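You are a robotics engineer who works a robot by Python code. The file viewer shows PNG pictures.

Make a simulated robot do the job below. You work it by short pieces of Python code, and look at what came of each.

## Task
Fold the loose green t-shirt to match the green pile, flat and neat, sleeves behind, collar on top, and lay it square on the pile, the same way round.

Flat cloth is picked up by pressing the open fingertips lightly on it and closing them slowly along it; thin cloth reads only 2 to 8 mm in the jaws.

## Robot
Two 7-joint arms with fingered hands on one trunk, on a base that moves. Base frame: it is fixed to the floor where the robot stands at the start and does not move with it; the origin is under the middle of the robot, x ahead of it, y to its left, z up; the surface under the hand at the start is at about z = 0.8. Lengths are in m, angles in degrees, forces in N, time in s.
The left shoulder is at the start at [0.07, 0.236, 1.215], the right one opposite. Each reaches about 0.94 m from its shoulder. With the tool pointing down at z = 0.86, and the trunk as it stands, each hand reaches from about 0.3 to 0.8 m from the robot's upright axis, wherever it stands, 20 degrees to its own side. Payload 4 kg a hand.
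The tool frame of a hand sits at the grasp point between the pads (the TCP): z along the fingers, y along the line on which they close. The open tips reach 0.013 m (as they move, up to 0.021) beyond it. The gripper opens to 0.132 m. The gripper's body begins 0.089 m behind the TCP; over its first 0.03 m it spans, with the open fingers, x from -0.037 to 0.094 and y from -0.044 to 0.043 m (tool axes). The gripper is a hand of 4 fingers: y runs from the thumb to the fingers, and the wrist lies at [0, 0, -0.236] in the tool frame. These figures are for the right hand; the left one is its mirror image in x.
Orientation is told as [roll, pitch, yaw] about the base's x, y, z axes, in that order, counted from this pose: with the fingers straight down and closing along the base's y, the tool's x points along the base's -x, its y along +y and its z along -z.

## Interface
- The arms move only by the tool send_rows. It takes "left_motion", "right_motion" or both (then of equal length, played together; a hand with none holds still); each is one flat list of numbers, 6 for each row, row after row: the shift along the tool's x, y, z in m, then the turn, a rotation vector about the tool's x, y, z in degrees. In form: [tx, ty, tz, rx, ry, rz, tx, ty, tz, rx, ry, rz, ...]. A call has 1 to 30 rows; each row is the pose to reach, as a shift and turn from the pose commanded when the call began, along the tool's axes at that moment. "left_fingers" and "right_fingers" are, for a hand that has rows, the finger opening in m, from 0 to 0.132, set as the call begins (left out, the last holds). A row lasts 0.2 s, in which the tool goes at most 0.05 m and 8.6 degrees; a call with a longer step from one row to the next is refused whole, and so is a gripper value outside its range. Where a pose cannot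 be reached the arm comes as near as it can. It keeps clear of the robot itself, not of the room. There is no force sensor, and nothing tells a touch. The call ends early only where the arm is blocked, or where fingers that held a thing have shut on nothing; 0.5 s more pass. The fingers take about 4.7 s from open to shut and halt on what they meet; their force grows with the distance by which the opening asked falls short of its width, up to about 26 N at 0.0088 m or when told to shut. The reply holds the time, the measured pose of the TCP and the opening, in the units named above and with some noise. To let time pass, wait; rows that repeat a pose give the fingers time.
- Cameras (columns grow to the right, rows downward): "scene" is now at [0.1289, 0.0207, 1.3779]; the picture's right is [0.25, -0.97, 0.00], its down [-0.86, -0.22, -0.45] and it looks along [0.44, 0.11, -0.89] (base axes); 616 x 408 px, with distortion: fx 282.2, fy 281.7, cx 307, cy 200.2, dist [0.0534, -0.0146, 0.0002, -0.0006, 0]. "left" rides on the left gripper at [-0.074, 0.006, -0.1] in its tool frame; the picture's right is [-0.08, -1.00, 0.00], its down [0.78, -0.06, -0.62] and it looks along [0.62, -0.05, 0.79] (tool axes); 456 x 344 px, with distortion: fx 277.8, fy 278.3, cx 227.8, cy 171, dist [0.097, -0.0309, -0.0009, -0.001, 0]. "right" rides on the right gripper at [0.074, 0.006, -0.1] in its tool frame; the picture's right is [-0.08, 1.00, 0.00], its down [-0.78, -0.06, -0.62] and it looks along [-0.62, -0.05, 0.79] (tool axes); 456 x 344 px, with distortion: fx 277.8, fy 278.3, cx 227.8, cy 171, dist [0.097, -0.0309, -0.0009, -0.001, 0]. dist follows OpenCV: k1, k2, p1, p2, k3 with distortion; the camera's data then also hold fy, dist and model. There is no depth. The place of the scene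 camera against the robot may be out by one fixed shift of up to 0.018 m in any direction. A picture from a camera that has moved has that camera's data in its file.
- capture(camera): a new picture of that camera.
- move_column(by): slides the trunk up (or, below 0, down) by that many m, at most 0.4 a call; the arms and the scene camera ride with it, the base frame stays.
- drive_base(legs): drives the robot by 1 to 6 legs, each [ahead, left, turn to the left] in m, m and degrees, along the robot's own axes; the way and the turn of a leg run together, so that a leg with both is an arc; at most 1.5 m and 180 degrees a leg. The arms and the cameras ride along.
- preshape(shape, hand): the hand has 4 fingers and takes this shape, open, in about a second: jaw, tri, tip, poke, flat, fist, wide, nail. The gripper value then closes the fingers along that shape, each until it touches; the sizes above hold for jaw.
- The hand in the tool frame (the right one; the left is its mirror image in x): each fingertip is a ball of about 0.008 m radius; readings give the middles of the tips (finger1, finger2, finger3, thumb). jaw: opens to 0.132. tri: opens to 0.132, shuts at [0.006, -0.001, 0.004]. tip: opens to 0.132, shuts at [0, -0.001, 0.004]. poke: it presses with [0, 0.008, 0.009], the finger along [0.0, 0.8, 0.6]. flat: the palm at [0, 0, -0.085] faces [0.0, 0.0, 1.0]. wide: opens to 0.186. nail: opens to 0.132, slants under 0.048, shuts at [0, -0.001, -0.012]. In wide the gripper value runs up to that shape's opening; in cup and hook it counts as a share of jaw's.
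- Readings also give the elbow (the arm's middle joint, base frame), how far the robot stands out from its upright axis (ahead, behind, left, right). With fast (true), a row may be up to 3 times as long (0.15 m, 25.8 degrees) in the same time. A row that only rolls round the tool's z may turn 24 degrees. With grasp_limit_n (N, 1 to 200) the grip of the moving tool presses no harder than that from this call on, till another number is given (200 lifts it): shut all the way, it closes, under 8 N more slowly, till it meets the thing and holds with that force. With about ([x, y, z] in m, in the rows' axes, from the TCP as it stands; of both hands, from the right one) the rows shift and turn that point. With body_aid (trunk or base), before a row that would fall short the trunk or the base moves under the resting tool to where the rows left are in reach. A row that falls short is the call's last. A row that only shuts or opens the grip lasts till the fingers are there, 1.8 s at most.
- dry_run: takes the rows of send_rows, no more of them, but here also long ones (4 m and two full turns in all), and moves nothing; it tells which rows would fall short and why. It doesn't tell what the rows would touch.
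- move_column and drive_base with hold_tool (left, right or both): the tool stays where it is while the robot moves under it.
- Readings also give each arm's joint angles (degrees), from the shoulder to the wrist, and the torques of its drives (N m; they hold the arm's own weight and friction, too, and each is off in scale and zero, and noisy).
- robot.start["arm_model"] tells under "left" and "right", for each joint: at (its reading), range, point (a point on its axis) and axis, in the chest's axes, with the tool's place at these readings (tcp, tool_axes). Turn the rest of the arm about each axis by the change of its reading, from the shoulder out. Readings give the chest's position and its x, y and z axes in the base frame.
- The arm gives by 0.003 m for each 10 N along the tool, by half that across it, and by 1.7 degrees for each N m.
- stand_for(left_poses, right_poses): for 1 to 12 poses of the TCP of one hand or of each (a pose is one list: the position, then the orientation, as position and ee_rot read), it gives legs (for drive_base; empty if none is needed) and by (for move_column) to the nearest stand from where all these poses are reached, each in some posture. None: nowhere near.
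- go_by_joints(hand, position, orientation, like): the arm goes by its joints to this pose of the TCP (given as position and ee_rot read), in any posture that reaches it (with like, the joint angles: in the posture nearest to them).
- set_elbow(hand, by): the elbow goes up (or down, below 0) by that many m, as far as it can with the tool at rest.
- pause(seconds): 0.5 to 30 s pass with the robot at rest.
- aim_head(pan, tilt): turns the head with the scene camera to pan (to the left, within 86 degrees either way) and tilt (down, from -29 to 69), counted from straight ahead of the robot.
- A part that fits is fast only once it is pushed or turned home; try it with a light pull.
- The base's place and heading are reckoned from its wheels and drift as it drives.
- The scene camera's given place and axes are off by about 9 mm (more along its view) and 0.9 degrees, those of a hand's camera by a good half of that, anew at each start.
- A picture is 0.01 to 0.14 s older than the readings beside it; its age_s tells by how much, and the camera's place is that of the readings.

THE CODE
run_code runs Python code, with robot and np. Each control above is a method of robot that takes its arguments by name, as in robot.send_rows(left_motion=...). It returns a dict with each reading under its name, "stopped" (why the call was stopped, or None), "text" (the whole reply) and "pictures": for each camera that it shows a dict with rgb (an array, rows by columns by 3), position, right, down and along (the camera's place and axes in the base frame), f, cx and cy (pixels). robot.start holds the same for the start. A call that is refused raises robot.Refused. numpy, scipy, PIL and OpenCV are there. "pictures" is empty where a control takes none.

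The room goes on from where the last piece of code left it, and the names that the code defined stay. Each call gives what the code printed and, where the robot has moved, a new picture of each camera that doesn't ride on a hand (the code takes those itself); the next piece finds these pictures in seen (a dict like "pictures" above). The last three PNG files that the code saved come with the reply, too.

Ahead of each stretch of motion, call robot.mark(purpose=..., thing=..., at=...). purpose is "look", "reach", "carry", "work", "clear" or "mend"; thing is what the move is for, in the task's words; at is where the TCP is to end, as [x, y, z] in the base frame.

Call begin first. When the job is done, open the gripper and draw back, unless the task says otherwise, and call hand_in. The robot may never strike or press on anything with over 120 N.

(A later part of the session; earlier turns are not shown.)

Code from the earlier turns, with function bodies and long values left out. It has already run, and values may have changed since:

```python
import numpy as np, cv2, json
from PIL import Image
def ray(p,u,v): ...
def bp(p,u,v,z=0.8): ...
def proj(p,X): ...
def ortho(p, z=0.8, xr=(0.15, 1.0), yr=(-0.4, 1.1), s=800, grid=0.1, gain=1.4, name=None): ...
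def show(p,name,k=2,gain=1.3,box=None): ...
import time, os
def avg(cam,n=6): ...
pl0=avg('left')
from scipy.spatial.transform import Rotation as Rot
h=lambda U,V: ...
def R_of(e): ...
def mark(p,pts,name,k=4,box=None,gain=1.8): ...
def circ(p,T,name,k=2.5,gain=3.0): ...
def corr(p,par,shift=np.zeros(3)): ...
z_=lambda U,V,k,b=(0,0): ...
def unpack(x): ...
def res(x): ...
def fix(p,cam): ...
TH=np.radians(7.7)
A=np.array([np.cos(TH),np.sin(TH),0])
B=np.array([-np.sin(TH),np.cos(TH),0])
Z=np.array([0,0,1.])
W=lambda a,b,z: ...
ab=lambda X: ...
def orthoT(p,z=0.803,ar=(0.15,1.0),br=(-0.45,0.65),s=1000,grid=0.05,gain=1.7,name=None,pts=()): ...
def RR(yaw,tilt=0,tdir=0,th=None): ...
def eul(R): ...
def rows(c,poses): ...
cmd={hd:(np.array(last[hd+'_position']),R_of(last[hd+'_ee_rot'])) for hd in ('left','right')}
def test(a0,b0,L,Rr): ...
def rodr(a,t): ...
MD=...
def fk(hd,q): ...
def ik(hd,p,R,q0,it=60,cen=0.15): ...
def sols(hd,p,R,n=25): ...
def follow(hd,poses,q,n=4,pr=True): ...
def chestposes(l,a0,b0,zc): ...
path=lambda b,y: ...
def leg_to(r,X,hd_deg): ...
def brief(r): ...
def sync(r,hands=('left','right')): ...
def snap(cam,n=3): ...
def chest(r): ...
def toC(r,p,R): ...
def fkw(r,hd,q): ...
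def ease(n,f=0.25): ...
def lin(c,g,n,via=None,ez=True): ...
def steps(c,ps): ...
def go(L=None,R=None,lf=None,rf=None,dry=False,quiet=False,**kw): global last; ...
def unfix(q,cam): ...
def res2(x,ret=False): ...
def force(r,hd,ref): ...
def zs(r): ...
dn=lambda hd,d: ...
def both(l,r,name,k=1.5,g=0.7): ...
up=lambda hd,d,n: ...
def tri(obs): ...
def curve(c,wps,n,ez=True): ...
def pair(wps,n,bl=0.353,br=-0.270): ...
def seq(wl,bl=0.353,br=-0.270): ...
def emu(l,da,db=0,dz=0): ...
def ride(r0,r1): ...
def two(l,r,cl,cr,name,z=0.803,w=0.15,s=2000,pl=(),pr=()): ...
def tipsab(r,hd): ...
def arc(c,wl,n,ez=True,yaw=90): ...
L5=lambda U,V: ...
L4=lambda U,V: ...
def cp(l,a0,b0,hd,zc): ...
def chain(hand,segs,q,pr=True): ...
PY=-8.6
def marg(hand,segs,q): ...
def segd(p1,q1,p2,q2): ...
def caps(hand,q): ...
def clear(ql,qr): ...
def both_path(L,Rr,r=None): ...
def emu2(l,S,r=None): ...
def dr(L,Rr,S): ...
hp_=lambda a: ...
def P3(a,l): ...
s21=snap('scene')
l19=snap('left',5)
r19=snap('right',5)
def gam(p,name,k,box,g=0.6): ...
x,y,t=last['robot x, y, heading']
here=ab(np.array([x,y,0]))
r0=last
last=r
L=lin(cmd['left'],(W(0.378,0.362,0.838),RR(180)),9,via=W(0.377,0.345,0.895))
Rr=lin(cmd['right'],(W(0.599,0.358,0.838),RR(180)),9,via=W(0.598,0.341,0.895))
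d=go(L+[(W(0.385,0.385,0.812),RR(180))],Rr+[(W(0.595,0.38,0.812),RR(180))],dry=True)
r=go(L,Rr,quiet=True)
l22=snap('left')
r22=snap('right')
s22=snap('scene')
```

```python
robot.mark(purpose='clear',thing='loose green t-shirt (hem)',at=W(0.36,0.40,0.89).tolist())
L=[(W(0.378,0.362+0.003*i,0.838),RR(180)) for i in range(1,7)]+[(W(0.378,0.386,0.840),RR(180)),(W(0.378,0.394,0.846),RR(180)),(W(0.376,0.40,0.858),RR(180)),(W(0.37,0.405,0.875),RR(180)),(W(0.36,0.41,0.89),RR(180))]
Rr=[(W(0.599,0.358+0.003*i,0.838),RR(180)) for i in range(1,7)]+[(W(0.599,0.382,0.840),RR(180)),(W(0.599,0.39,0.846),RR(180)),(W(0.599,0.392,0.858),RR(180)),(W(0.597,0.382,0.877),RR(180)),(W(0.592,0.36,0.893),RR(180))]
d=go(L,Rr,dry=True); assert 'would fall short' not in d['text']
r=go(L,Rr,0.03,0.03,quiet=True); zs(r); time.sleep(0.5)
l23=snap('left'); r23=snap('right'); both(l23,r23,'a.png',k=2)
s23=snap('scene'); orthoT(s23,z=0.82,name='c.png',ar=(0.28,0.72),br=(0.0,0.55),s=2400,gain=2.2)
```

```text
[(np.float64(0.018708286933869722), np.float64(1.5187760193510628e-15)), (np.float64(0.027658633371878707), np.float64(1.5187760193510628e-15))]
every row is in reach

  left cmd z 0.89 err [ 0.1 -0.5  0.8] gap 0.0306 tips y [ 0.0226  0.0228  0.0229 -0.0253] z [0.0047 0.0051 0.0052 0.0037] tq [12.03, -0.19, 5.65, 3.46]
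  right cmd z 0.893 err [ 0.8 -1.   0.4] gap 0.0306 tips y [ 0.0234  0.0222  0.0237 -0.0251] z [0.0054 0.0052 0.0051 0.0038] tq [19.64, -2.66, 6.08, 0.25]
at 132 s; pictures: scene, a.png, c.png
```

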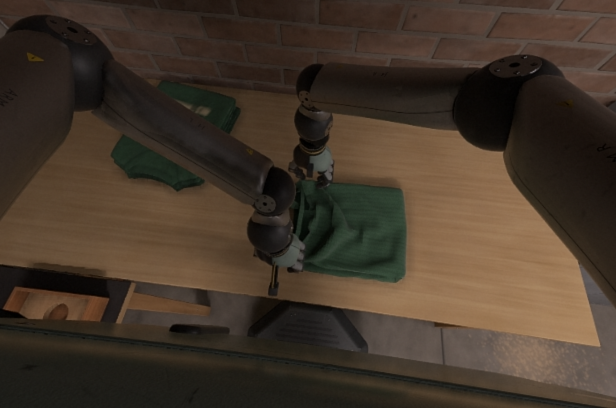

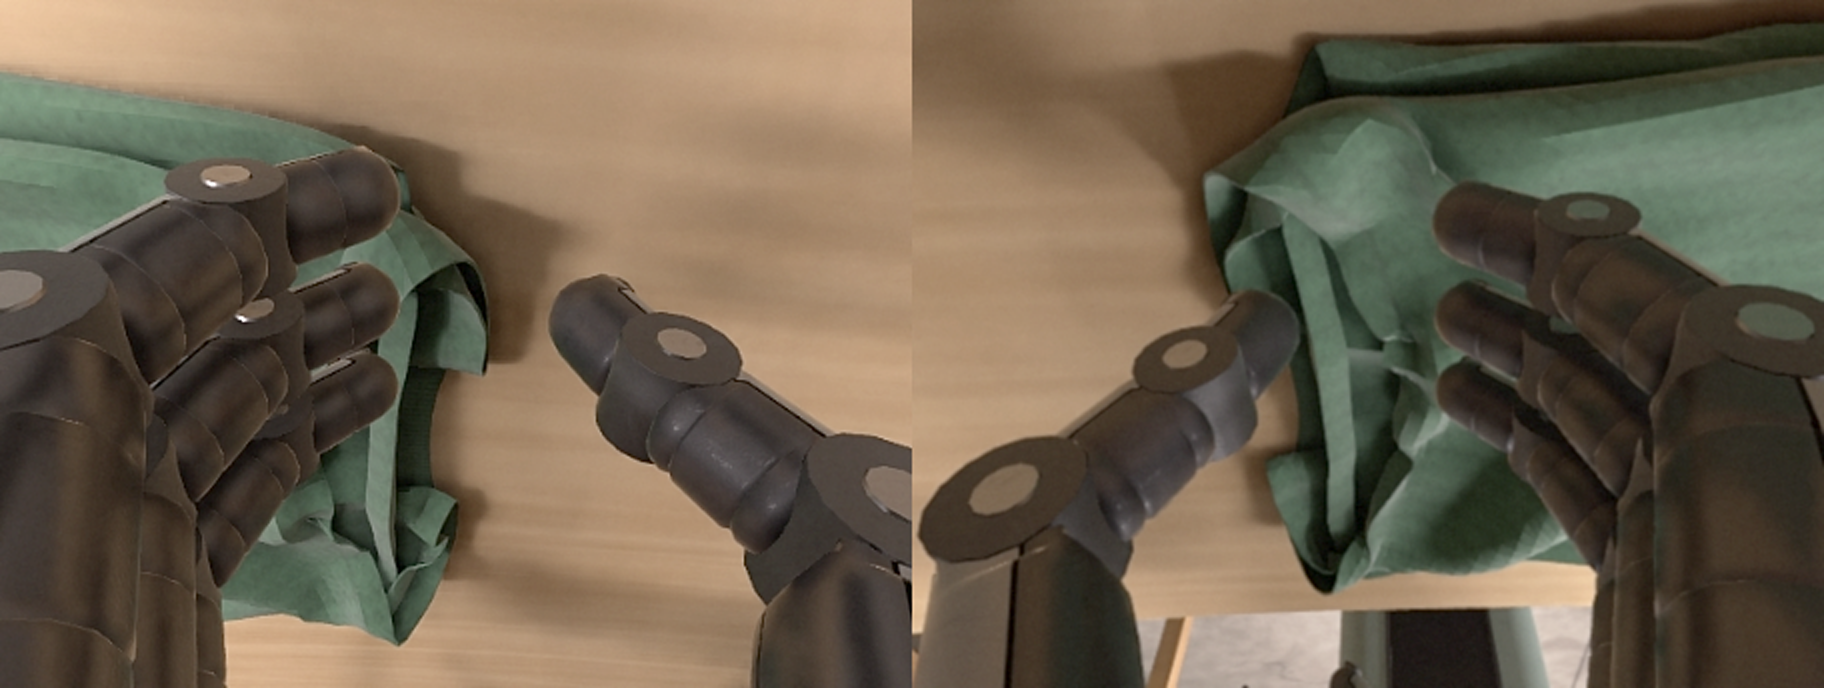

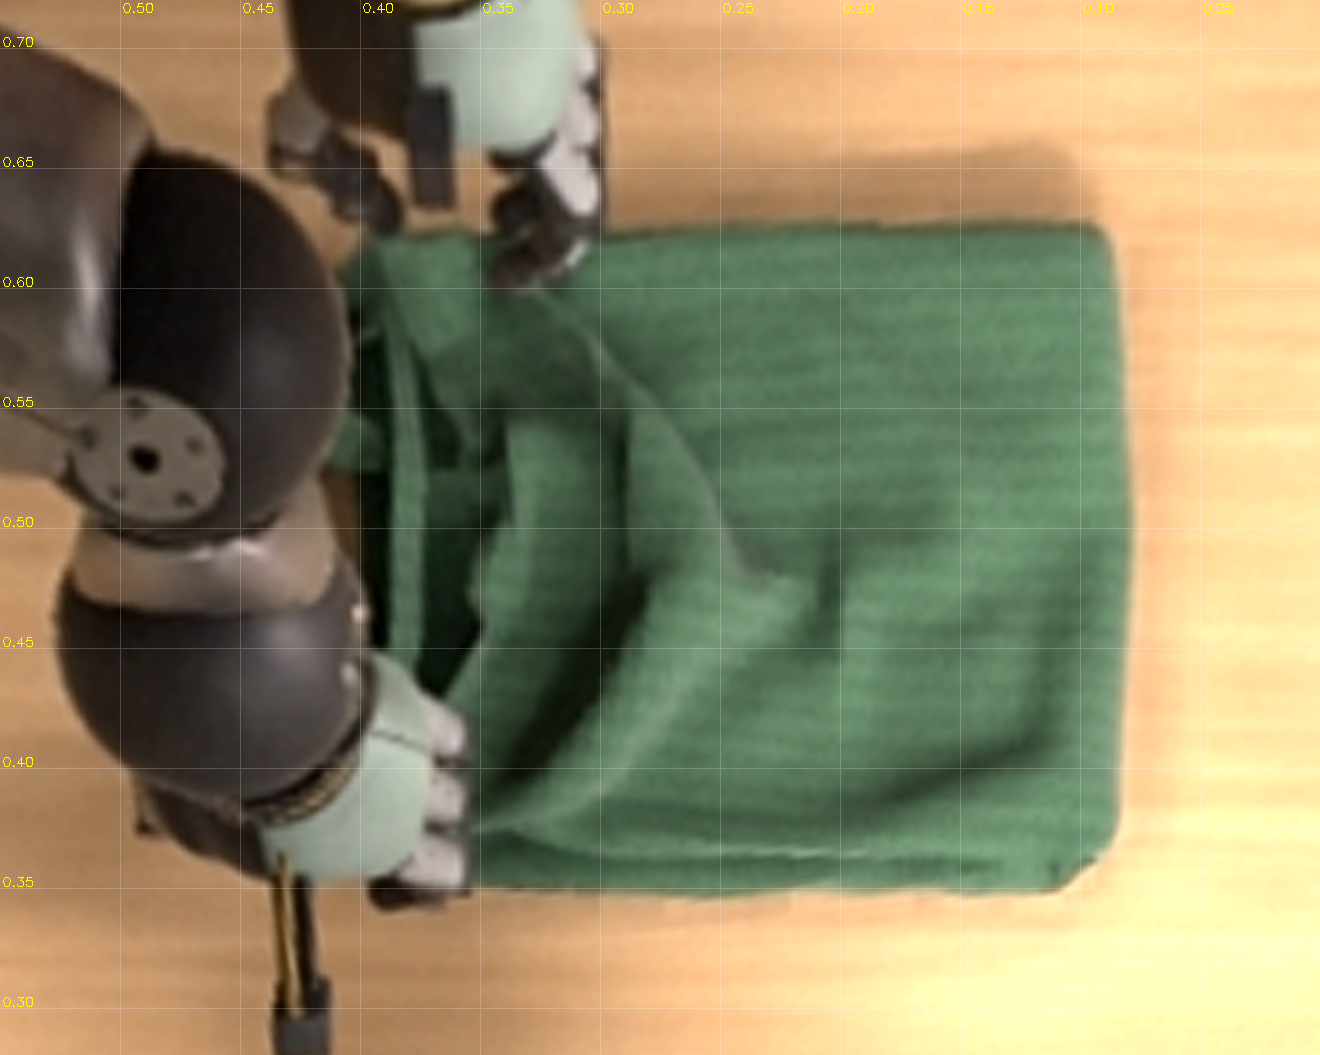

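```python
robot.mark(purpose='work',thing='loose green t-shirt (smooth the folded hem half)',at=W(0.487,0.40,0.824).tolist())
Rr=lin(cmd['right'],(W(0.483,0.185,0.835),RR(180)),10,via=W(0.50,0.19,0.90))
Rr+=curve(Rr[-1],[(W(0.483,0.205,0.8245),RR(180)),(W(0.485,0.30,0.8235),RR(180)),(W(0.487,0.395,0.8235),RR(180)),(W(0.49,0.408,0.84),RR(180)),(W(0.52,0.39,0.875),RR(180))],20)
L=lin(cmd['left'],(W(0.335,0.47,0.885),RR(180)),14); L+=[L[-1]]*16
d=go(L,Rr,dry=True); assert 'would fall short' not in d['text']
print(both_path(L[2::3],Rr[2::3]))
r=go(L,Rr,None,0.03,quiet=True); zs(r); time.sleep(0.5)
l23=snap('left'); r23=snap('right'); both(l23,r23,'a.png',k=2)
s23=snap('scene'); orthoT(s23,z=0.82,name='c.png',ar=(0.28,0.72),br=(0.0,0.55),s=2400,gain=2.2)
```

```text
[(np.float64(0.0054005227025347765), np.float64(1.5831077341420588e-15)), (np.float64(0.03620592190774394), np.float64(1.5831077341420588e-15))]
every row is in reach

([np.float64(0.126), np.float64(0.174), np.float64(0.21), np.float64(0.214), np.float64(0.183), np.float64(0.143), np.float64(0.106), np.float64(0.081), np.float64(0.072), np.float64(0.088)], array([  58.,   37., -110.,  121.,  -67.,  -42.,   80.]), array([  64.,   -4., -102.,   65.,  -69.,  -20., -112.]))
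  left cmd z 0.885 err [-0.5 -0.7  0.2] gap 0.0306 tips y [ 0.0226  0.0228  0.0229 -0.0253] z [0.0047 0.0051 0.0052 0.0037] tq [11.06, 1.47, 4.52, 4.43]
  right cmd z 0.875 err [ 0.6 -1.1 -0.2] gap 0.0299 tips y [ 0.0234  0.0222  0.0237 -0.0251] z [0.0054 0.0052 0.0051 0.0038] tq [18.26, -4.36, 7.06, 2.21]
at 138 s; pictures: scene, a.png, c.png
```

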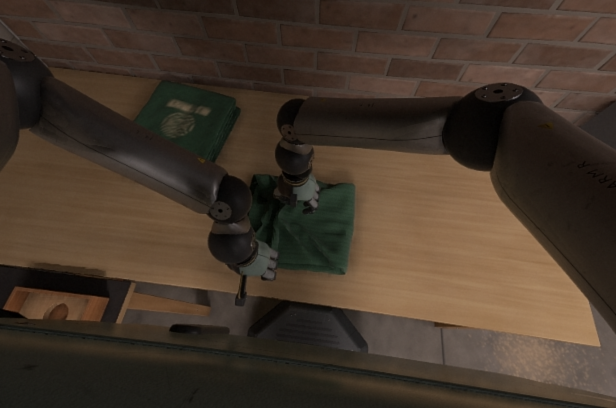

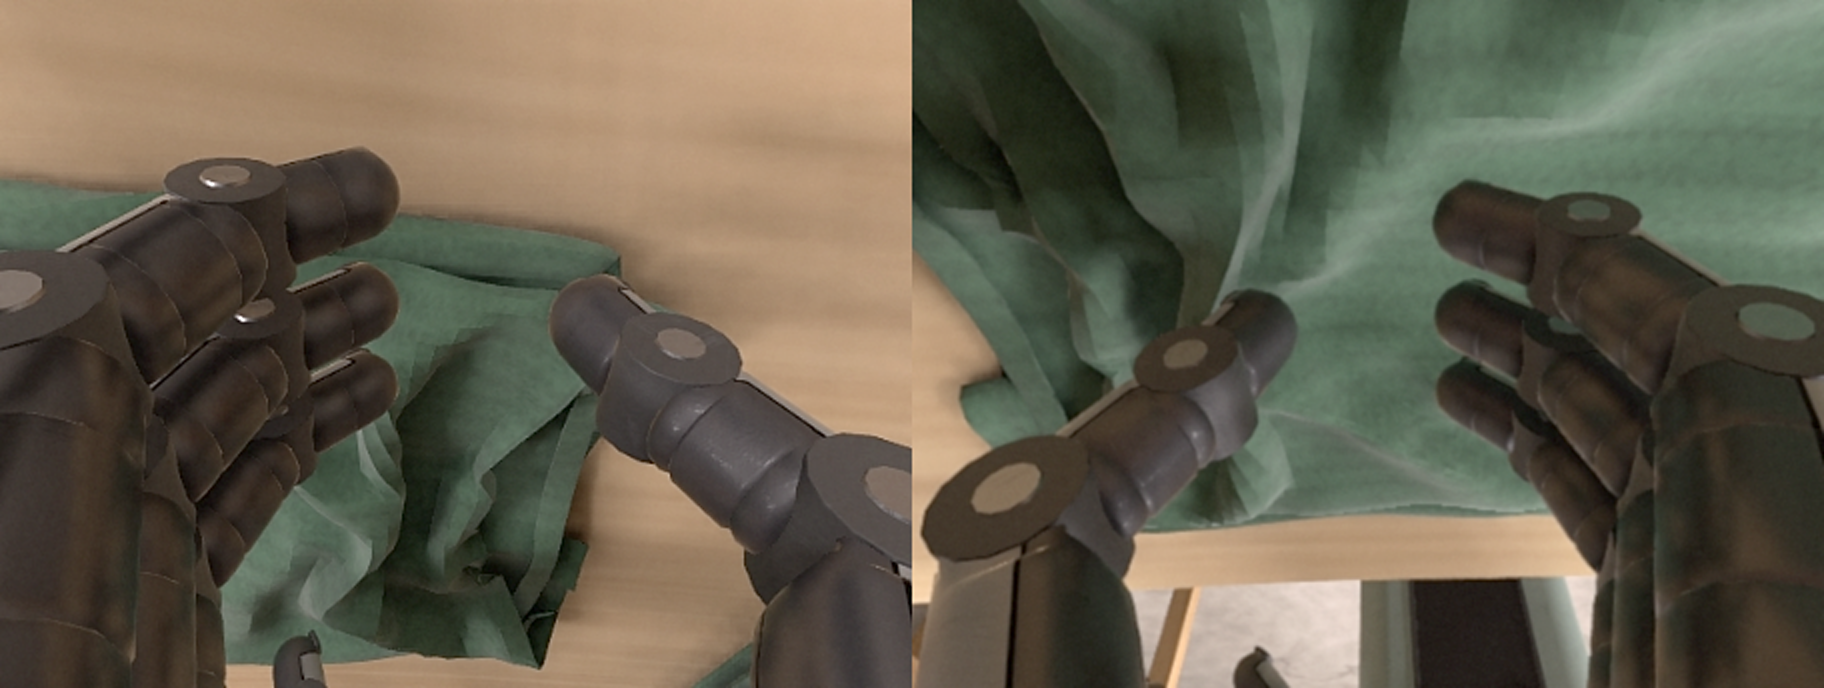

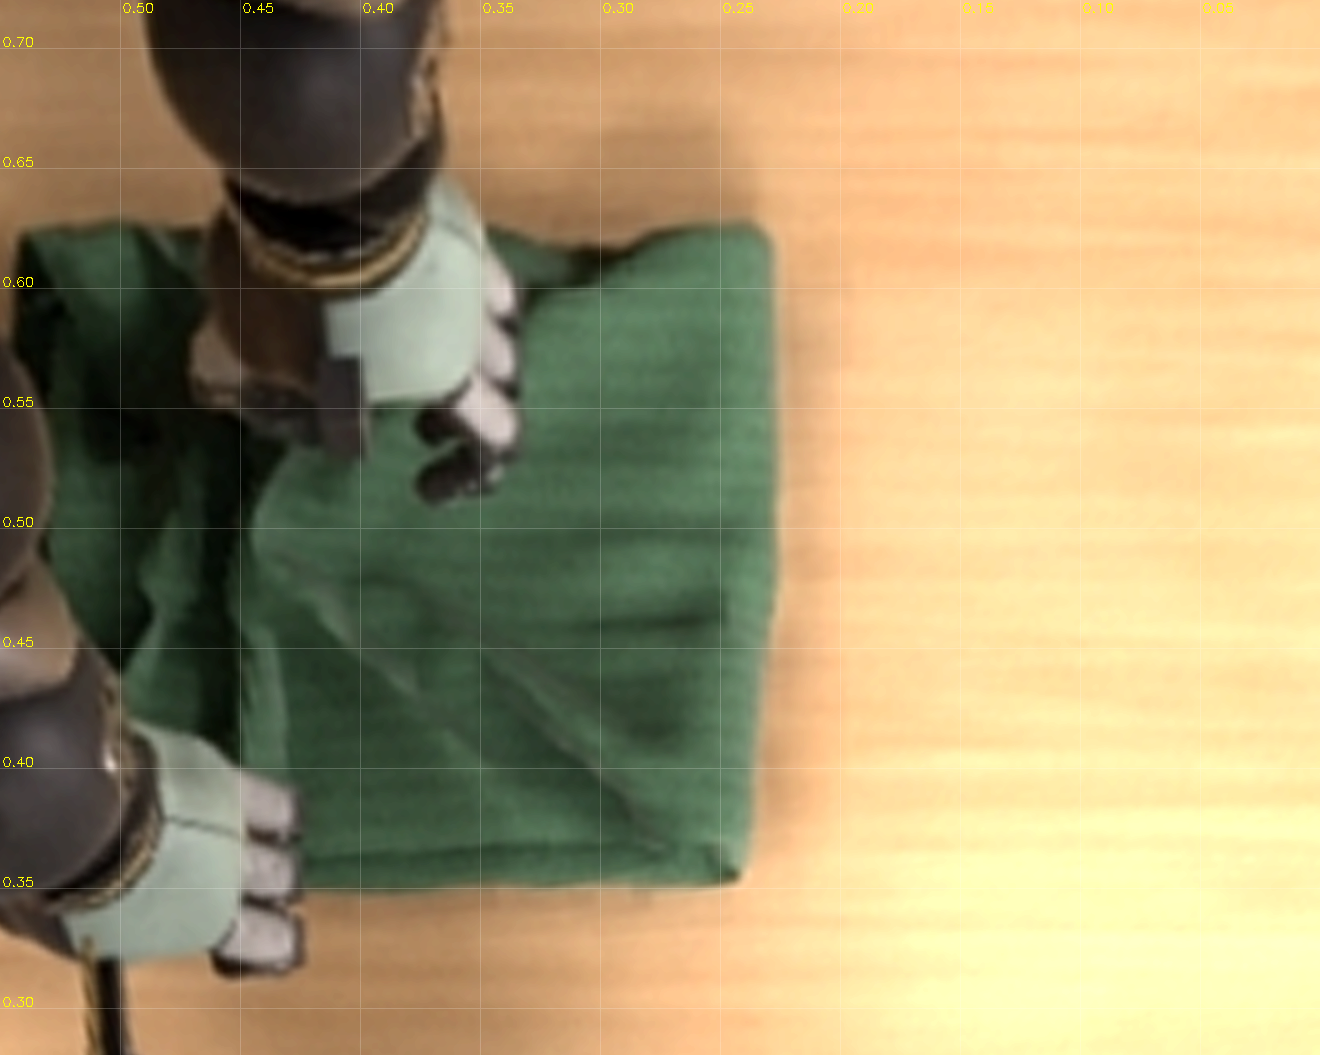

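```python
robot.mark(purpose='mend',thing='loose green t-shirt (ruck in the hem half)',at=W(0.51,0.28,0.89).tolist())
Rr=lin(cmd['right'],(W(0.50,0.13,0.895),RR(180)),9,via=W(0.515,0.3,0.905))
L=lin(cmd['left'],(W(0.36,0.49,0.90),RR(180)),9)
r=go(L,Rr,quiet=True)
r0=last; r=robot.drive_base(legs=[leg_to(last,W(0.085,0.475,0),7.7)]); print(r['stopped']); ride(r0,r); last=r; brief(r); zs(r)
time.sleep(0.3)
l24=snap('left'); r24=snap('right'); both(l24,r24,'a.png',k=2)
s24=snap('scene',6); orthoT(s24,z=0.82,name='c.png',ar=(0.28,0.72),br=(0.15,0.70),s=2400,gain=2.4)
```

```text
None
t 143.1 stopped None base [0.0174, 0.4873, 7.9] chest z 1.4488
  left ab [0.3703 0.6493 0.9001] rot [0.1, 0.0, -171.8] gap 0.0306 q [74.3, 35.0, -126.4, 122.9, -55.7, -34.5, 81.6]
     tq [11.64, 1.34, 4.88, 4.23, 0.17, -0.09, 0.04] tips [[-0.0226, 0.0226, 0.0047], [-0.0002, 0.0228, 0.0051], [0.0228, 0.0229, 0.0052], [-0.0005, -0.0253, 0.0037]]
  right ab [0.5144 0.2919 0.8952] rot [0.0, -0.3, -171.6] gap 0.0299 q [72.1, 37.5, -111.5, 101.0, -60.3, -19.7, -119.6]
     tq [16.55, 0.78, 6.86, 2.46, -0.1, -0.11, 0.21] tips [[0.0234, 0.0234, 0.0054], [0.0002, 0.0222, 0.0052], [-0.0229, 0.0237, 0.0051], [0.0, -0.0251, 0.0038]]
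  left cmd z 0.8998 err [ 2.6 -5.5  0.3] gap 0.0306 tips y [ 0.0226  0.0228  0.0229 -0.0253] z [0.0047 0.0051 0.0052 0.0037] tq [11.64, 1.34, 4.88, 4.23]
  right cmd z 0.8948 err [ 1.6 -4.9  0.4] gap 0.0299 tips y [ 0.0234  0.0222  0.0237 -0.0251] z [0.0054 0.0052 0.0051 0.0038] tq [16.55, 0.78, 6.86, 2.46]
at 143 s; pictures: scene, a.png, c.png
```

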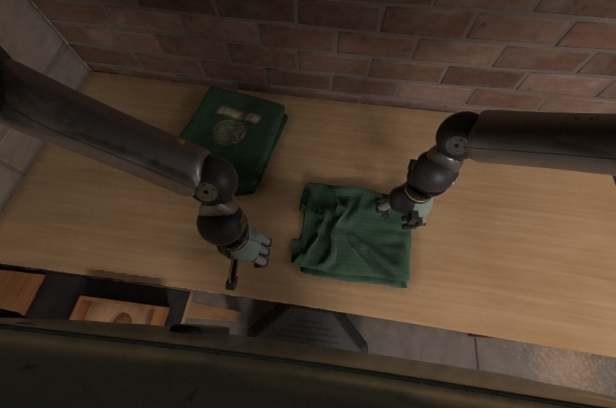

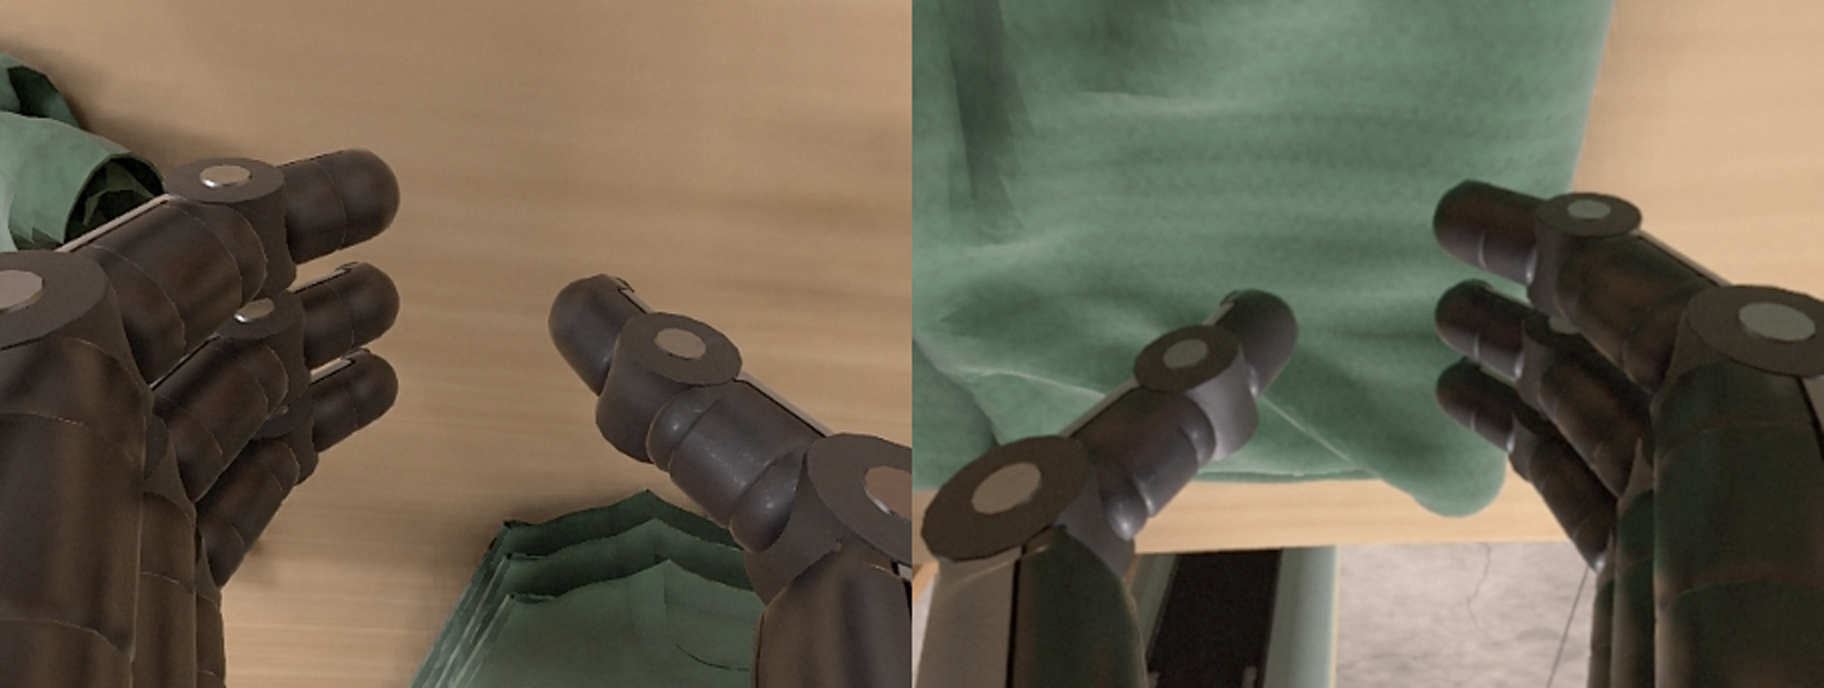

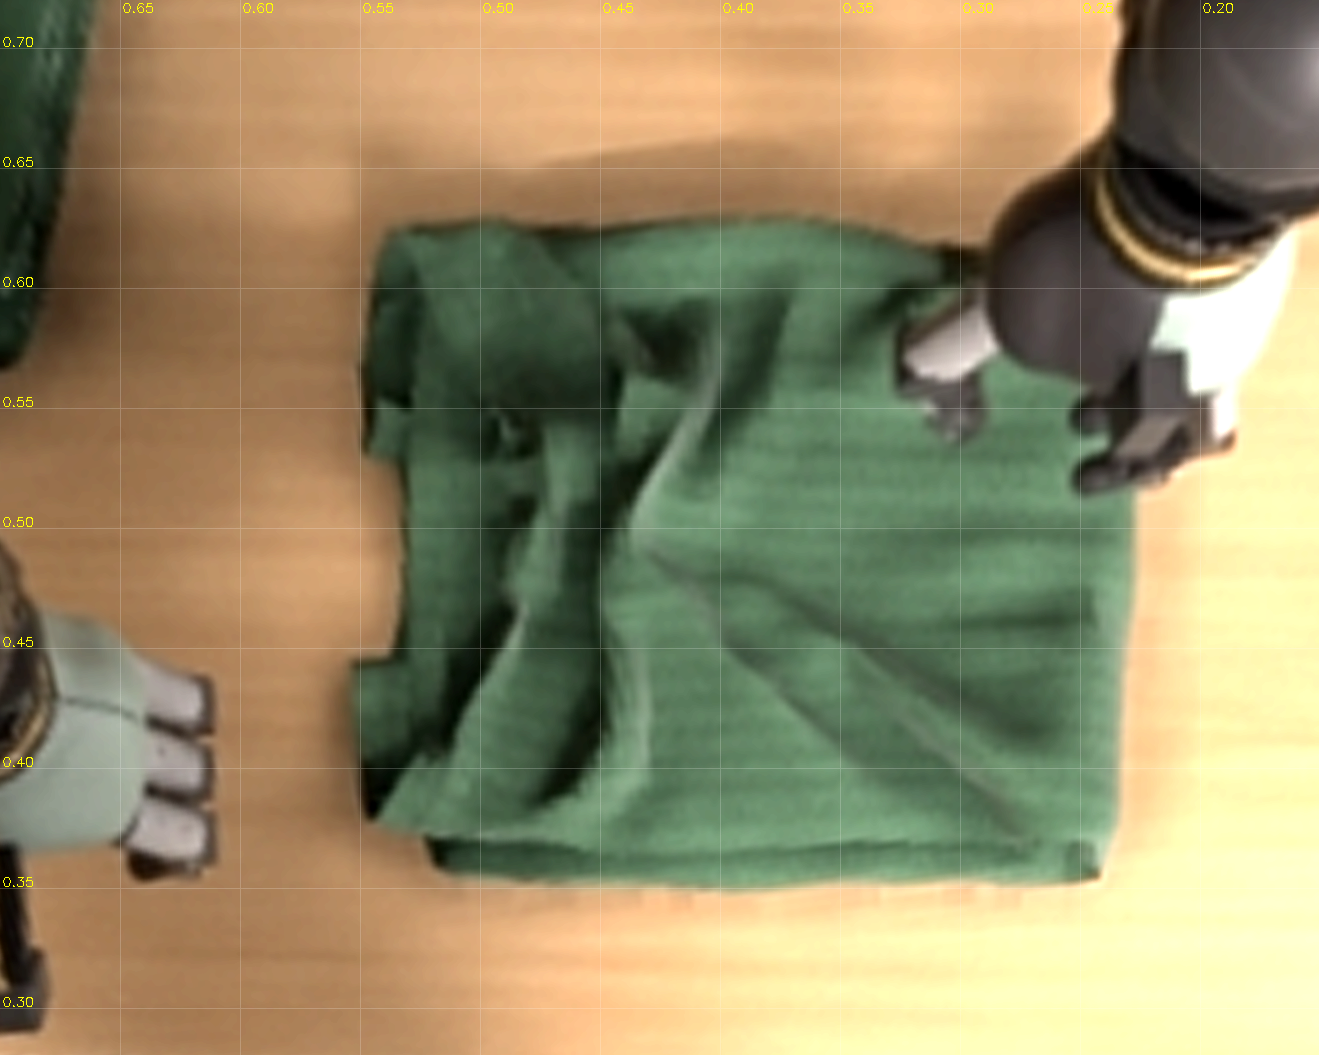

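```python
cmd['left']=(cmd['left'][0]+0.002*A-0.005*B,cmd['left'][1]); cmd['right']=(cmd['right'][0]+0.0015*A-0.0045*B,cmd['right'][1])
orthoT(s24,z=0.855,ar=(0.45,1.0),br=(0.55,1.1),s=1800,grid=0.05,name='b.png',gain=2.2)
def drz(L,Rr,S,zc):
    dz=(last['chest position'][2]-zc)*Z
    return dr([(p+dz,R) for p,R in L],[(p+dz,R) for p,R in Rr],S)
U=np.array([np.cos(np.radians(PY)),np.sin(np.radians(PY))]); V=np.array([-U[1],U[0]])
def form(c,z,rot,tilt=0,half=0.1085):
    """both grips about the middle c; rot=0: right far, left near, yaw 180"""
    e=np.array([np.cos(np.radians(rot)),np.sin(np.radians(rot))]); c=np.array(c)
    R=RR(180+rot,tilt,rot+90)
    return (W(*(c-half*e),z),R),(W(*(c+half*e),z),R)
def unz(l): return [x[0] for x in l],[x[1] for x in l]
logo=np.array([0.746,0.807]); rotF=PY-90
pick=[form((0.487,0.255),0.86,0),form((0.487,0.255),0.812,0),form((0.487,0.30),1.05,0),form((0.50,0.36),1.27,-10),form((0.55,0.45),1.27,-50)]
lay=lambda t:[form((0.6,0.62),1.27,-70),form(logo-0.22*U,1.27,rotF,t),form(logo-0.05*U,1.07,rotF,t),form(logo+0.135*U,0.885,rotF,t),form(logo+0.135*U,0.95,rotF,t)]
for zc in (1.45,1.36,1.28):
    for S in ((0.085,0.36,0),(0.085,0.475,-20)): print(zc,S,'pick:',drz(*unz(pick),S,zc)[:200])
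    for S in ((0.26,0.49,14),(0.24,0.49,20)):
        for t in (8,20): print(zc,S,t,'lay:',drz(*unz(lay(t)),S,zc)[:260])
```

```text
1.45 (0.085, 0.36, 0) pick: every row is in reach
1.45 (0.085, 0.475, -20) pick: every row is in reach
1.45 (0.26, 0.49, 14) 8 lay: left hand would fall short: row 2 (row 2: joint 3, 5 at its end (1 is at the shoulder); short by 0.012 m and 2.0 degrees; another posture of the arm reaches the last pose)
right hand would fall short: row 2, 4 (row 2: the arm would meet the robot's body; short
1.45 (0.26, 0.49, 14) 20 lay: left hand would fall short: row 2, 3 (row 2: joint 4, 5 at its end (1 is at the shoulder); short by 0.179 m and 29.0 degrees; another posture of the arm reaches the last pose)
right hand would fall short: row 2, 3 (row 2: the arm would meet the robot's body; s
1.45 (0.24, 0.49, 20) 8 lay: left hand would fall short: row 4, 5 (row 4: joint 3 at its end (1 is at the shoulder); short by 0.045 m and 0.0 degrees; another posture of the arm reaches the last pose)
1.45 (0.24, 0.49, 20) 20 lay: right hand would fall short: row 2 (row 2: the arm would meet the robot's body; short by 0.025 m and 3.0 degrees; another posture of the arm reaches the last pose)
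1.36 (0.085, 0.36, 0) pick: every row is in reach
1.36 (0.085, 0.475, -20) pick: every row is in reach
1.36 (0.26, 0.49, 14) 8 lay: left hand would fall short: row 1, 2 (row 1: joint 4, 5 at its end (1 is at the shoulder); short by 0.244 m and 44.0 degrees; another posture of the arm reaches the last pose)
right hand would fall short: row 2 (row 2: the arm would meet the other arm; short b
1.36 (0.26, 0.49, 14) 20 lay: left hand would fall short: row 1, 2, 3 (row 1: joint 4, 5 at its end (1 is at the shoulder); short by 0.244 m and 44.0 degrees; another posture of the arm reaches the last pose)
right hand would fall short: row 2, 3 (row 2: the arm would meet the other arm; s
1.36 (0.24, 0.49, 20) 8 lay: left hand would fall short: row 4 (row 4: joint 3 at its end (1 is at the shoulder); short by 0.01 m and 0.0 degrees; another posture of the arm reaches the last pose)
1.36 (0.24, 0.49, 20) 20 lay: right hand would fall short: row 2, 3, 4, 5 (row 2: the arm would meet the robot's body; short by 0.011 m and 2.0 degrees; another posture of the arm reaches the last pose)
1.28 (0.085, 0.36, 0) pick: every row is in reach
1.28 (0.085, 0.475, -20) pick: right hand would fall short: row 4, 5 (row 4: the arm would meet the other arm; short by 0.008 m and 0.0 degrees; the last pose is in reach with the trunk moved by -0.05 m)
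1.28 (0.26, 0.49, 14) 8 lay: left hand would fall short: row 1, 2, 3 (row 1: joint 4, 5 at its end (1 is at the shoulder); short by 0.34 m and 53.0 degrees; another posture of the arm reaches the last pose)
right hand would fall short: row 2, 3 (row 2: the arm would meet the other arm; sh
1.28 (0.26, 0.49, 14) 20 lay: left hand would fall short: row 1, 2, 3 (row 1: joint 4, 5 at its end (1 is at the shoulder); short by 0.34 m and 53.0 degrees; another posture of the arm reaches the last pose)
right hand would fall short: row 2, 3 (row 2: the arm would meet the other arm; sh
1.28 (0.24, 0.49, 20) 8 lay: every row is in reach
1.28 (0.24, 0.49, 20) 20 lay: left hand would fall short: row 2 (row 2: joint 1, 5 at its end (1 is at the shoulder); short by 0.006 m and 1.0 degrees; another posture of the arm reaches the last pose)
at 143 s; pictures: scene, b.png
```

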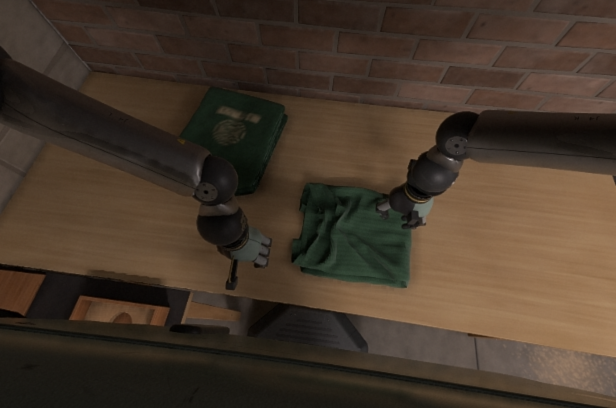

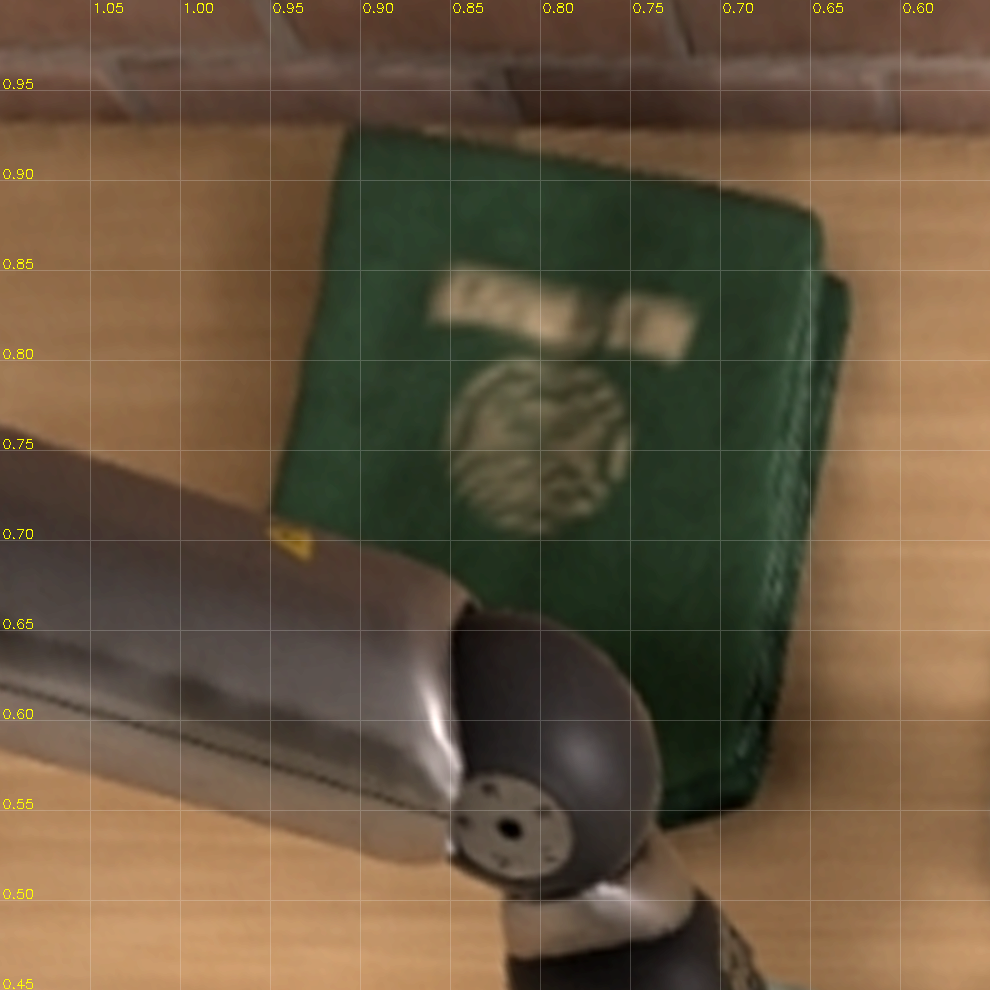

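```python
logo=np.array([0.753,0.800])
def layp(t0,t1): return [form(logo-0.23*U,1.25,rotF,t0),form(logo-0.05*U,1.07,rotF,(t0+t1)/2),form(logo+0.14*U,0.885,rotF,t1)]
def score(S,zc,ps):
    Rz=Rot.from_euler('z',-TH-np.radians(S[2])).as_matrix(); o=W(S[0],S[1],zc); out=[]; Q={}
    for k,hand,q in ((0,'left',[120,40,-105,100,-68,20,-70]),(1,'right',[130,0,-110,95,-70,35,10])):
        lo,hi=MD[hand]['rng'].T; Q[hand]=[]
        for f in ps:
            q,e,el=ik(hand,Rz@(f[k][0]-o),Rz@f[k][1],q,it=35); m=np.minimum(q-lo,hi-q); m[3]=min((q[3]-15)/2,144-q[3]); m[4]*=1.5
            m[1]=min(m[1],q[1]+23-np.clip((100-q[0])*0.3,0,10))
            out.append(m.min()-e*1000); Q[hand].append(q)
    cl=min(clear(a,b) for a,b in zip(Q['left'],Q['right']))
    return min(out),np.round(out),round(cl,3)
res_=[]; t_=time.time()
for zc in (1.2,1.28,1.36,1.45):
  for a0 in (0.18,0.22,0.26):
    for hdg in (14,20,26,32):
        s=score((a0,0.495,hdg),zc,layp(0,12)); res_.append((round(s[0],1),zc,a0,hdg,s[1].tolist(),s[2]))
for x in sorted(res_,reverse=True)[:14]: print(x)
print(time.time()-t_)
```

```text
(np.float64(1.4), 1.28, 0.26, 26, [1.0, 21.0, 4.0, 22.0, 27.0, 23.0], np.float64(0.084))
(np.float64(0.9), 1.28, 0.26, 20, [1.0, 17.0, 10.0, 17.0, 22.0, 23.0], np.float64(0.084))
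(np.float64(-0.3), 1.36, 0.26, 20, [-0.0, 21.0, 3.0, 16.0, 21.0, 18.0], np.float64(0.094))
(np.float64(-8.5), 1.36, 0.22, 14, [-1.0, 19.0, -9.0, 12.0, 15.0, -4.0], np.float64(0.07))
(np.float64(-8.8), 1.2, 0.26, 26, [-9.0, 17.0, 7.0, 10.0, 25.0, 21.0], np.float64(0.063))
(np.float64(-32.5), 1.36, 0.26, 14, [-33.0, 18.0, 11.0, 11.0, 14.0, 6.0], np.float64(0.099))
(np.float64(-38.3), 1.28, 0.22, 14, [-38.0, 15.0, 5.0, 13.0, 15.0, 6.0], np.float64(0.08))
(np.float64(-42.1), 1.45, 0.26, 14, [-19.0, 25.0, 1.0, 8.0, 13.0, -42.0], np.float64(0.098))
(np.float64(-68.2), 1.2, 0.22, 20, [-68.0, 15.0, 2.0, 10.0, 22.0, 20.0], np.float64(0.05))
(np.float64(-75.9), 1.28, 0.22, 20, [1.0, 18.0, -76.0, 18.0, 23.0, 18.0], np.float64(0.072))
(np.float64(-76.4), 1.28, 0.26, 14, [-76.0, 12.0, 17.0, 12.0, 15.0, 12.0], np.float64(0.079))
(np.float64(-80.3), 1.2, 0.26, 20, [-80.0, 13.0, 14.0, 9.0, 22.0, 21.0], np.float64(0.056))
(np.float64(-89.3), 1.2, 0.26, 32, [2.0, 20.0, -89.0, 11.0, 23.0, 20.0], np.float64(0.063))
(np.float64(-134.1), 1.2, 0.22, 14, [-134.0, 10.0, 9.0, 8.0, 14.0, 11.0], np.float64(0.042))
3.293607473373413
at 143 s; pictures: none, as the robot has not moved
```

```python
def layp(t0,t1): return [form(logo-0.19*U,1.17,rotF,t0),form(logo-0.03*U,1.03,rotF,(t0+t1)/2),form(logo+0.14*U,0.885,rotF,t1)]
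res_=[]
for zc in (1.2,1.26,1.32,1.38,1.45):
  for a0 in (0.22,0.25,0.275):
    for hdg in (14,18,22,26):
      for t1 in (5,15):
        s=score((a0,0.495,hdg),zc,layp(0,t1)); res_.append((round(float(s[0]),1),zc,a0,hdg,t1,s[1].tolist(),float(s[2])))
for x in sorted(res_,reverse=True)[:22]: print(x)
print([x for x in sorted(res_,reverse=True) if x[1]==1.45][:4])
print([x for x in sorted(res_,reverse=True) if x[4]==5][:5])
```

```text
(6.6, 1.32, 0.275, 26, 15, [7.0, 24.0, 7.0, 23.0, 27.0, 23.0], 0.108)
(5.6, 1.38, 0.275, 22, 15, [6.0, 25.0, 6.0, 17.0, 23.0, 21.0], 0.117)
(4.7, 1.26, 0.25, 26, 15, [6.0, 22.0, 5.0, 25.0, 26.0, 22.0], 0.088)
(4.4, 1.26, 0.275, 26, 15, [4.0, 22.0, 12.0, 24.0, 26.0, 22.0], 0.097)
(4.3, 1.32, 0.25, 22, 15, [5.0, 23.0, 4.0, 20.0, 24.0, 24.0], 0.099)
(3.8, 1.2, 0.25, 26, 15, [4.0, 20.0, 7.0, 23.0, 25.0, 20.0], 0.083)
(3.3, 1.38, 0.25, 18, 15, [3.0, 25.0, 3.0, 15.0, 19.0, 12.0], 0.107)
(2.8, 1.32, 0.275, 22, 15, [3.0, 22.0, 13.0, 19.0, 23.0, 23.0], 0.11)
(2.7, 1.32, 0.22, 18, 15, [3.0, 22.0, 3.0, 17.0, 20.0, 13.0], 0.089)
(2.7, 1.26, 0.22, 22, 15, [5.0, 21.0, 3.0, 22.0, 25.0, 21.0], 0.083)
(2.4, 1.38, 0.275, 26, 15, [10.0, 27.0, 2.0, 21.0, 26.0, 26.0], 0.094)
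(2.4, 1.26, 0.25, 22, 15, [2.0, 20.0, 9.0, 21.0, 25.0, 22.0], 0.097)
(2.3, 1.32, 0.25, 26, 15, [9.0, 24.0, 2.0, 24.0, 26.0, 24.0], 0.088)
(2.2, 1.2, 0.22, 22, 15, [2.0, 18.0, 5.0, 21.0, 24.0, 20.0], 0.079)
(1.9, 1.45, 0.275, 18, 15, [5.0, 29.0, 2.0, 11.0, 16.0, 7.0], 0.111)
(1.8, 1.2, 0.275, 26, 15, [2.0, 20.0, 14.0, 22.0, 25.0, 21.0], 0.084)
(1.4, 1.26, 0.22, 18, 15, [1.0, 19.0, 5.0, 18.0, 20.0, 18.0], 0.091)
(1.4, 1.2, 0.25, 22, 15, [1.0, 18.0, 12.0, 21.0, 25.0, 20.0], 0.084)
(1.3, 1.26, 0.275, 22, 15, [1.0, 20.0, 17.0, 20.0, 24.0, 22.0], 0.098)
(1.3, 1.26, 0.275, 22, 5, [1.0, 18.0, 6.0, 20.0, 26.0, 23.0], 0.078)
(1.3, 1.2, 0.275, 22, 15, [1.0, 17.0, 19.0, 21.0, 25.0, 21.0], 0.084)
(1.3, 1.2, 0.275, 22, 5, [1.0, 15.0, 8.0, 21.0, 26.0, 22.0], 0.077)
[(1.9, 1.45, 0.275, 18, 15, [5.0, 29.0, 2.0, 11.0, 16.0, 7.0], 0.111), (-2.6, 1.45, 0.275, 14, 15, [-2.0, 29.0, 7.0, 7.0, 11.0, -3.0], 0.126), (-52.9, 1.45, 0.25, 14, 15, [3.0, 29.0, 1.0, 9.0, 12.0, -53.0], 0.106), (-85.9, 1.45, 0.275, 22, 15, [10.0, 30.0, -86.0, 15.0, 21.0, 14.0], 0.097)]
[(1.3, 1.26, 0.275, 22, 5, [1.0, 18.0, 6.0, 20.0, 26.0, 23.0], 0.078), (1.3, 1.2, 0.275, 22, 5, [1.0, 15.0, 8.0, 21.0, 26.0, 22.0], 0.077), (1.1, 1.2, 0.25, 18, 5, [1.0, 13.0, 2.0, 17.0, 21.0, 20.0], 0.069), (0.9, 1.2, 0.275, 18, 5, [1.0, 13.0, 11.0, 17.0, 22.0, 22.0], 0.084), (0.2, 1.26, 0.275, 18, 5, [0.0, 16.0, 8.0, 17.0, 21.0, 21.0], 0.092)]
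at 143 s; pictures: none, as the robot has not moved
```

```python
def hray(p,U_,V_,base):
    o,d=ray(p,*h(U_,V_)); t=np.radians(base[2]); Rz=np.array([[np.cos(t),np.sin(t)],[-np.sin(t),np.cos(t)]])
    return Rz@(o[:2]-base[:2]),Rz@d[:2]
b23=np.array([0.0289,0.3267,7.1]); b24=np.array([0.0174,0.4873,7.9]); b00=np.array([-0.0039,0.0012,0.1])
def isect(a,b):
    t=np.linalg.solve(np.stack([a[1],-b[1]],1),b[0]-a[0]); return (a[0]+t[0]*a[1]).round(3)
pl0c=fix(pl0,'left')
print('slot +y',isect(hray(r23,498,600,b23),hray(r24,263,555,b24)),'slot -y',isect(hray(r23,608,600,b23),hray(r24,368,555,b24)))
for n,rr_ in (('r23 left sil',hray(r23,448,600,b23)),('r23 right sil',hray(r23,680,600,b23)),('r24 right sil',hray(r24,425,555,b24)),('l0 a',hray(pl0c,583,410,b00)),('l0 slot',hray(pl0c,640,410,b00)),('l0 slot2',hray(pl0c,707,402,b00)),('l0 b',hray(pl0c,726,398,b00))):
    o,d=rr_; print(n,o.round(3),[round(o[1]+d[1]*(x-o[0])/d[0],3) for x in (-0.03,-0.05,-0.1,-0.2)])
res_=[]
for zc in (1.22,1.3,1.38,1.45):
  for a0 in (0.20,0.23):
   for b0 in (0.40,0.45,0.495):
    for hdg in (15,22,29,36):
        s=score((a0,b0,hdg),zc,layp(0,15)); res_.append((round(float(s[0]),1),zc,a0,b0,hdg,s[1].tolist(),float(s[2])))
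for x in sorted(res_,reverse=True)[:12]: print(x)
```

```text
slot +y [-0.07   0.057] slot -y [-0.079 -0.06 ]
r23 left sil [0.524 0.071] [np.float64(0.108), np.float64(0.109), np.float64(0.113), np.float64(0.119)]
r23 right sil [0.524 0.071] [np.float64(-0.117), np.float64(-0.124), np.float64(-0.141), np.float64(-0.175)]
r24 right sil [ 0.508 -0.193] [np.float64(-0.13), np.float64(-0.128), np.float64(-0.122), np.float64(-0.111)]
l0 a [0.545 0.383] [np.float64(0.152), np.float64(0.144), np.float64(0.124), np.float64(0.084)]
l0 slot [0.545 0.383] [np.float64(0.067), np.float64(0.056), np.float64(0.028), np.float64(-0.027)]
l0 slot2 [0.545 0.383] [np.float64(-0.041), np.float64(-0.056), np.float64(-0.092), np.float64(-0.166)]
l0 b [0.545 0.383] [np.float64(-0.074), np.float64(-0.09), np.float64(-0.129), np.float64(-0.209)]
(2.9, 1.3, 0.23, 0.495, 22, [6.0, 22.0, 3.0, 22.0, 25.0, 22.0], 0.087)
(2.3, 1.22, 0.23, 0.495, 22, [2.0, 19.0, 5.0, 22.0, 25.0, 20.0], 0.086)
(1.4, 1.22, 0.23, 0.45, 22, [1.0, 17.0, 4.0, 14.0, 18.0, 18.0], 0.072)
(1.3, 1.3, 0.2, 0.495, 15, [1.0, 20.0, 3.0, 15.0, 16.0, 3.0], 0.08)
(1.2, 1.22, 0.2, 0.495, 15, [1.0, 16.0, 5.0, 14.0, 16.0, 11.0], 0.081)
(0.9, 1.22, 0.23, 0.495, 15, [1.0, 15.0, 14.0, 15.0, 16.0, 15.0], 0.089)
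(0.6, 1.38, 0.23, 0.495, 15, [2.0, 24.0, 2.0, 13.0, 16.0, 1.0], 0.096)
(0.4, 1.3, 0.23, 0.495, 15, [0.0, 19.0, 10.0, 14.0, 16.0, 10.0], 0.106)
(-29.1, 1.22, 0.23, 0.45, 15, [-29.0, 13.0, 10.0, 6.0, 8.0, 2.0], 0.084)
(-34.3, 1.3, 0.23, 0.45, 15, [-1.0, 18.0, 5.0, 7.0, 9.0, -34.0], 0.099)
(-45.9, 1.22, 0.2, 0.45, 15, [-3.0, 14.0, 4.0, 6.0, 7.0, -46.0], 0.085)
(-84.6, 1.3, 0.23, 0.45, 22, [3.0, 21.0, -85.0, 14.0, 18.0, 13.0], 0.072)
at 143 s; pictures: none, as the robot has not moved
```

```python
ps=snap('scene'); pl=snap('left'); pr=snap('right')
show(ps,'s.png',2,1.3)
orthoT(ps,z=0.81,ar=(0.2,1.0),br=(0.0,1.05),s=1100,name='o.png')
both(pl,pr,'h.png')
brief(last); print(last['trunk travel left (down, up)'],last['stands out'])
```

```text
t 143.1 stopped None base [0.0174, 0.4873, 7.9] chest z 1.4488
  left ab [0.3703 0.6493 0.9001] rot [0.1, 0.0, -171.8] gap 0.0306 q [74.3, 35.0, -126.4, 122.9, -55.7, -34.5, 81.6]
     tq [11.64, 1.34, 4.88, 4.23, 0.17, -0.09, 0.04] tips [[-0.0226, 0.0226, 0.0047], [-0.0002, 0.0228, 0.0051], [0.0228, 0.0229, 0.0052], [-0.0005, -0.0253, 0.0037]]
  right ab [0.5144 0.2919 0.8952] rot [0.0, -0.3, -171.6] gap 0.0299 q [72.1, 37.5, -111.5, 101.0, -60.3, -19.7, -119.6]
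     tq [16.55, 0.78, 6.86, 2.46, -0.1, -0.11, 0.21] tips [[0.0234, 0.0234, 0.0054], [0.0002, 0.0222, 0.0052], [-0.0229, 0.0237, 0.0051], [0.0, -0.0251, 0.0038]]
[-0.929, 0.011] [0.53, 0.29, 0.5, 0.5]
at 143 s; pictures: s.png, o.png, h.png
```

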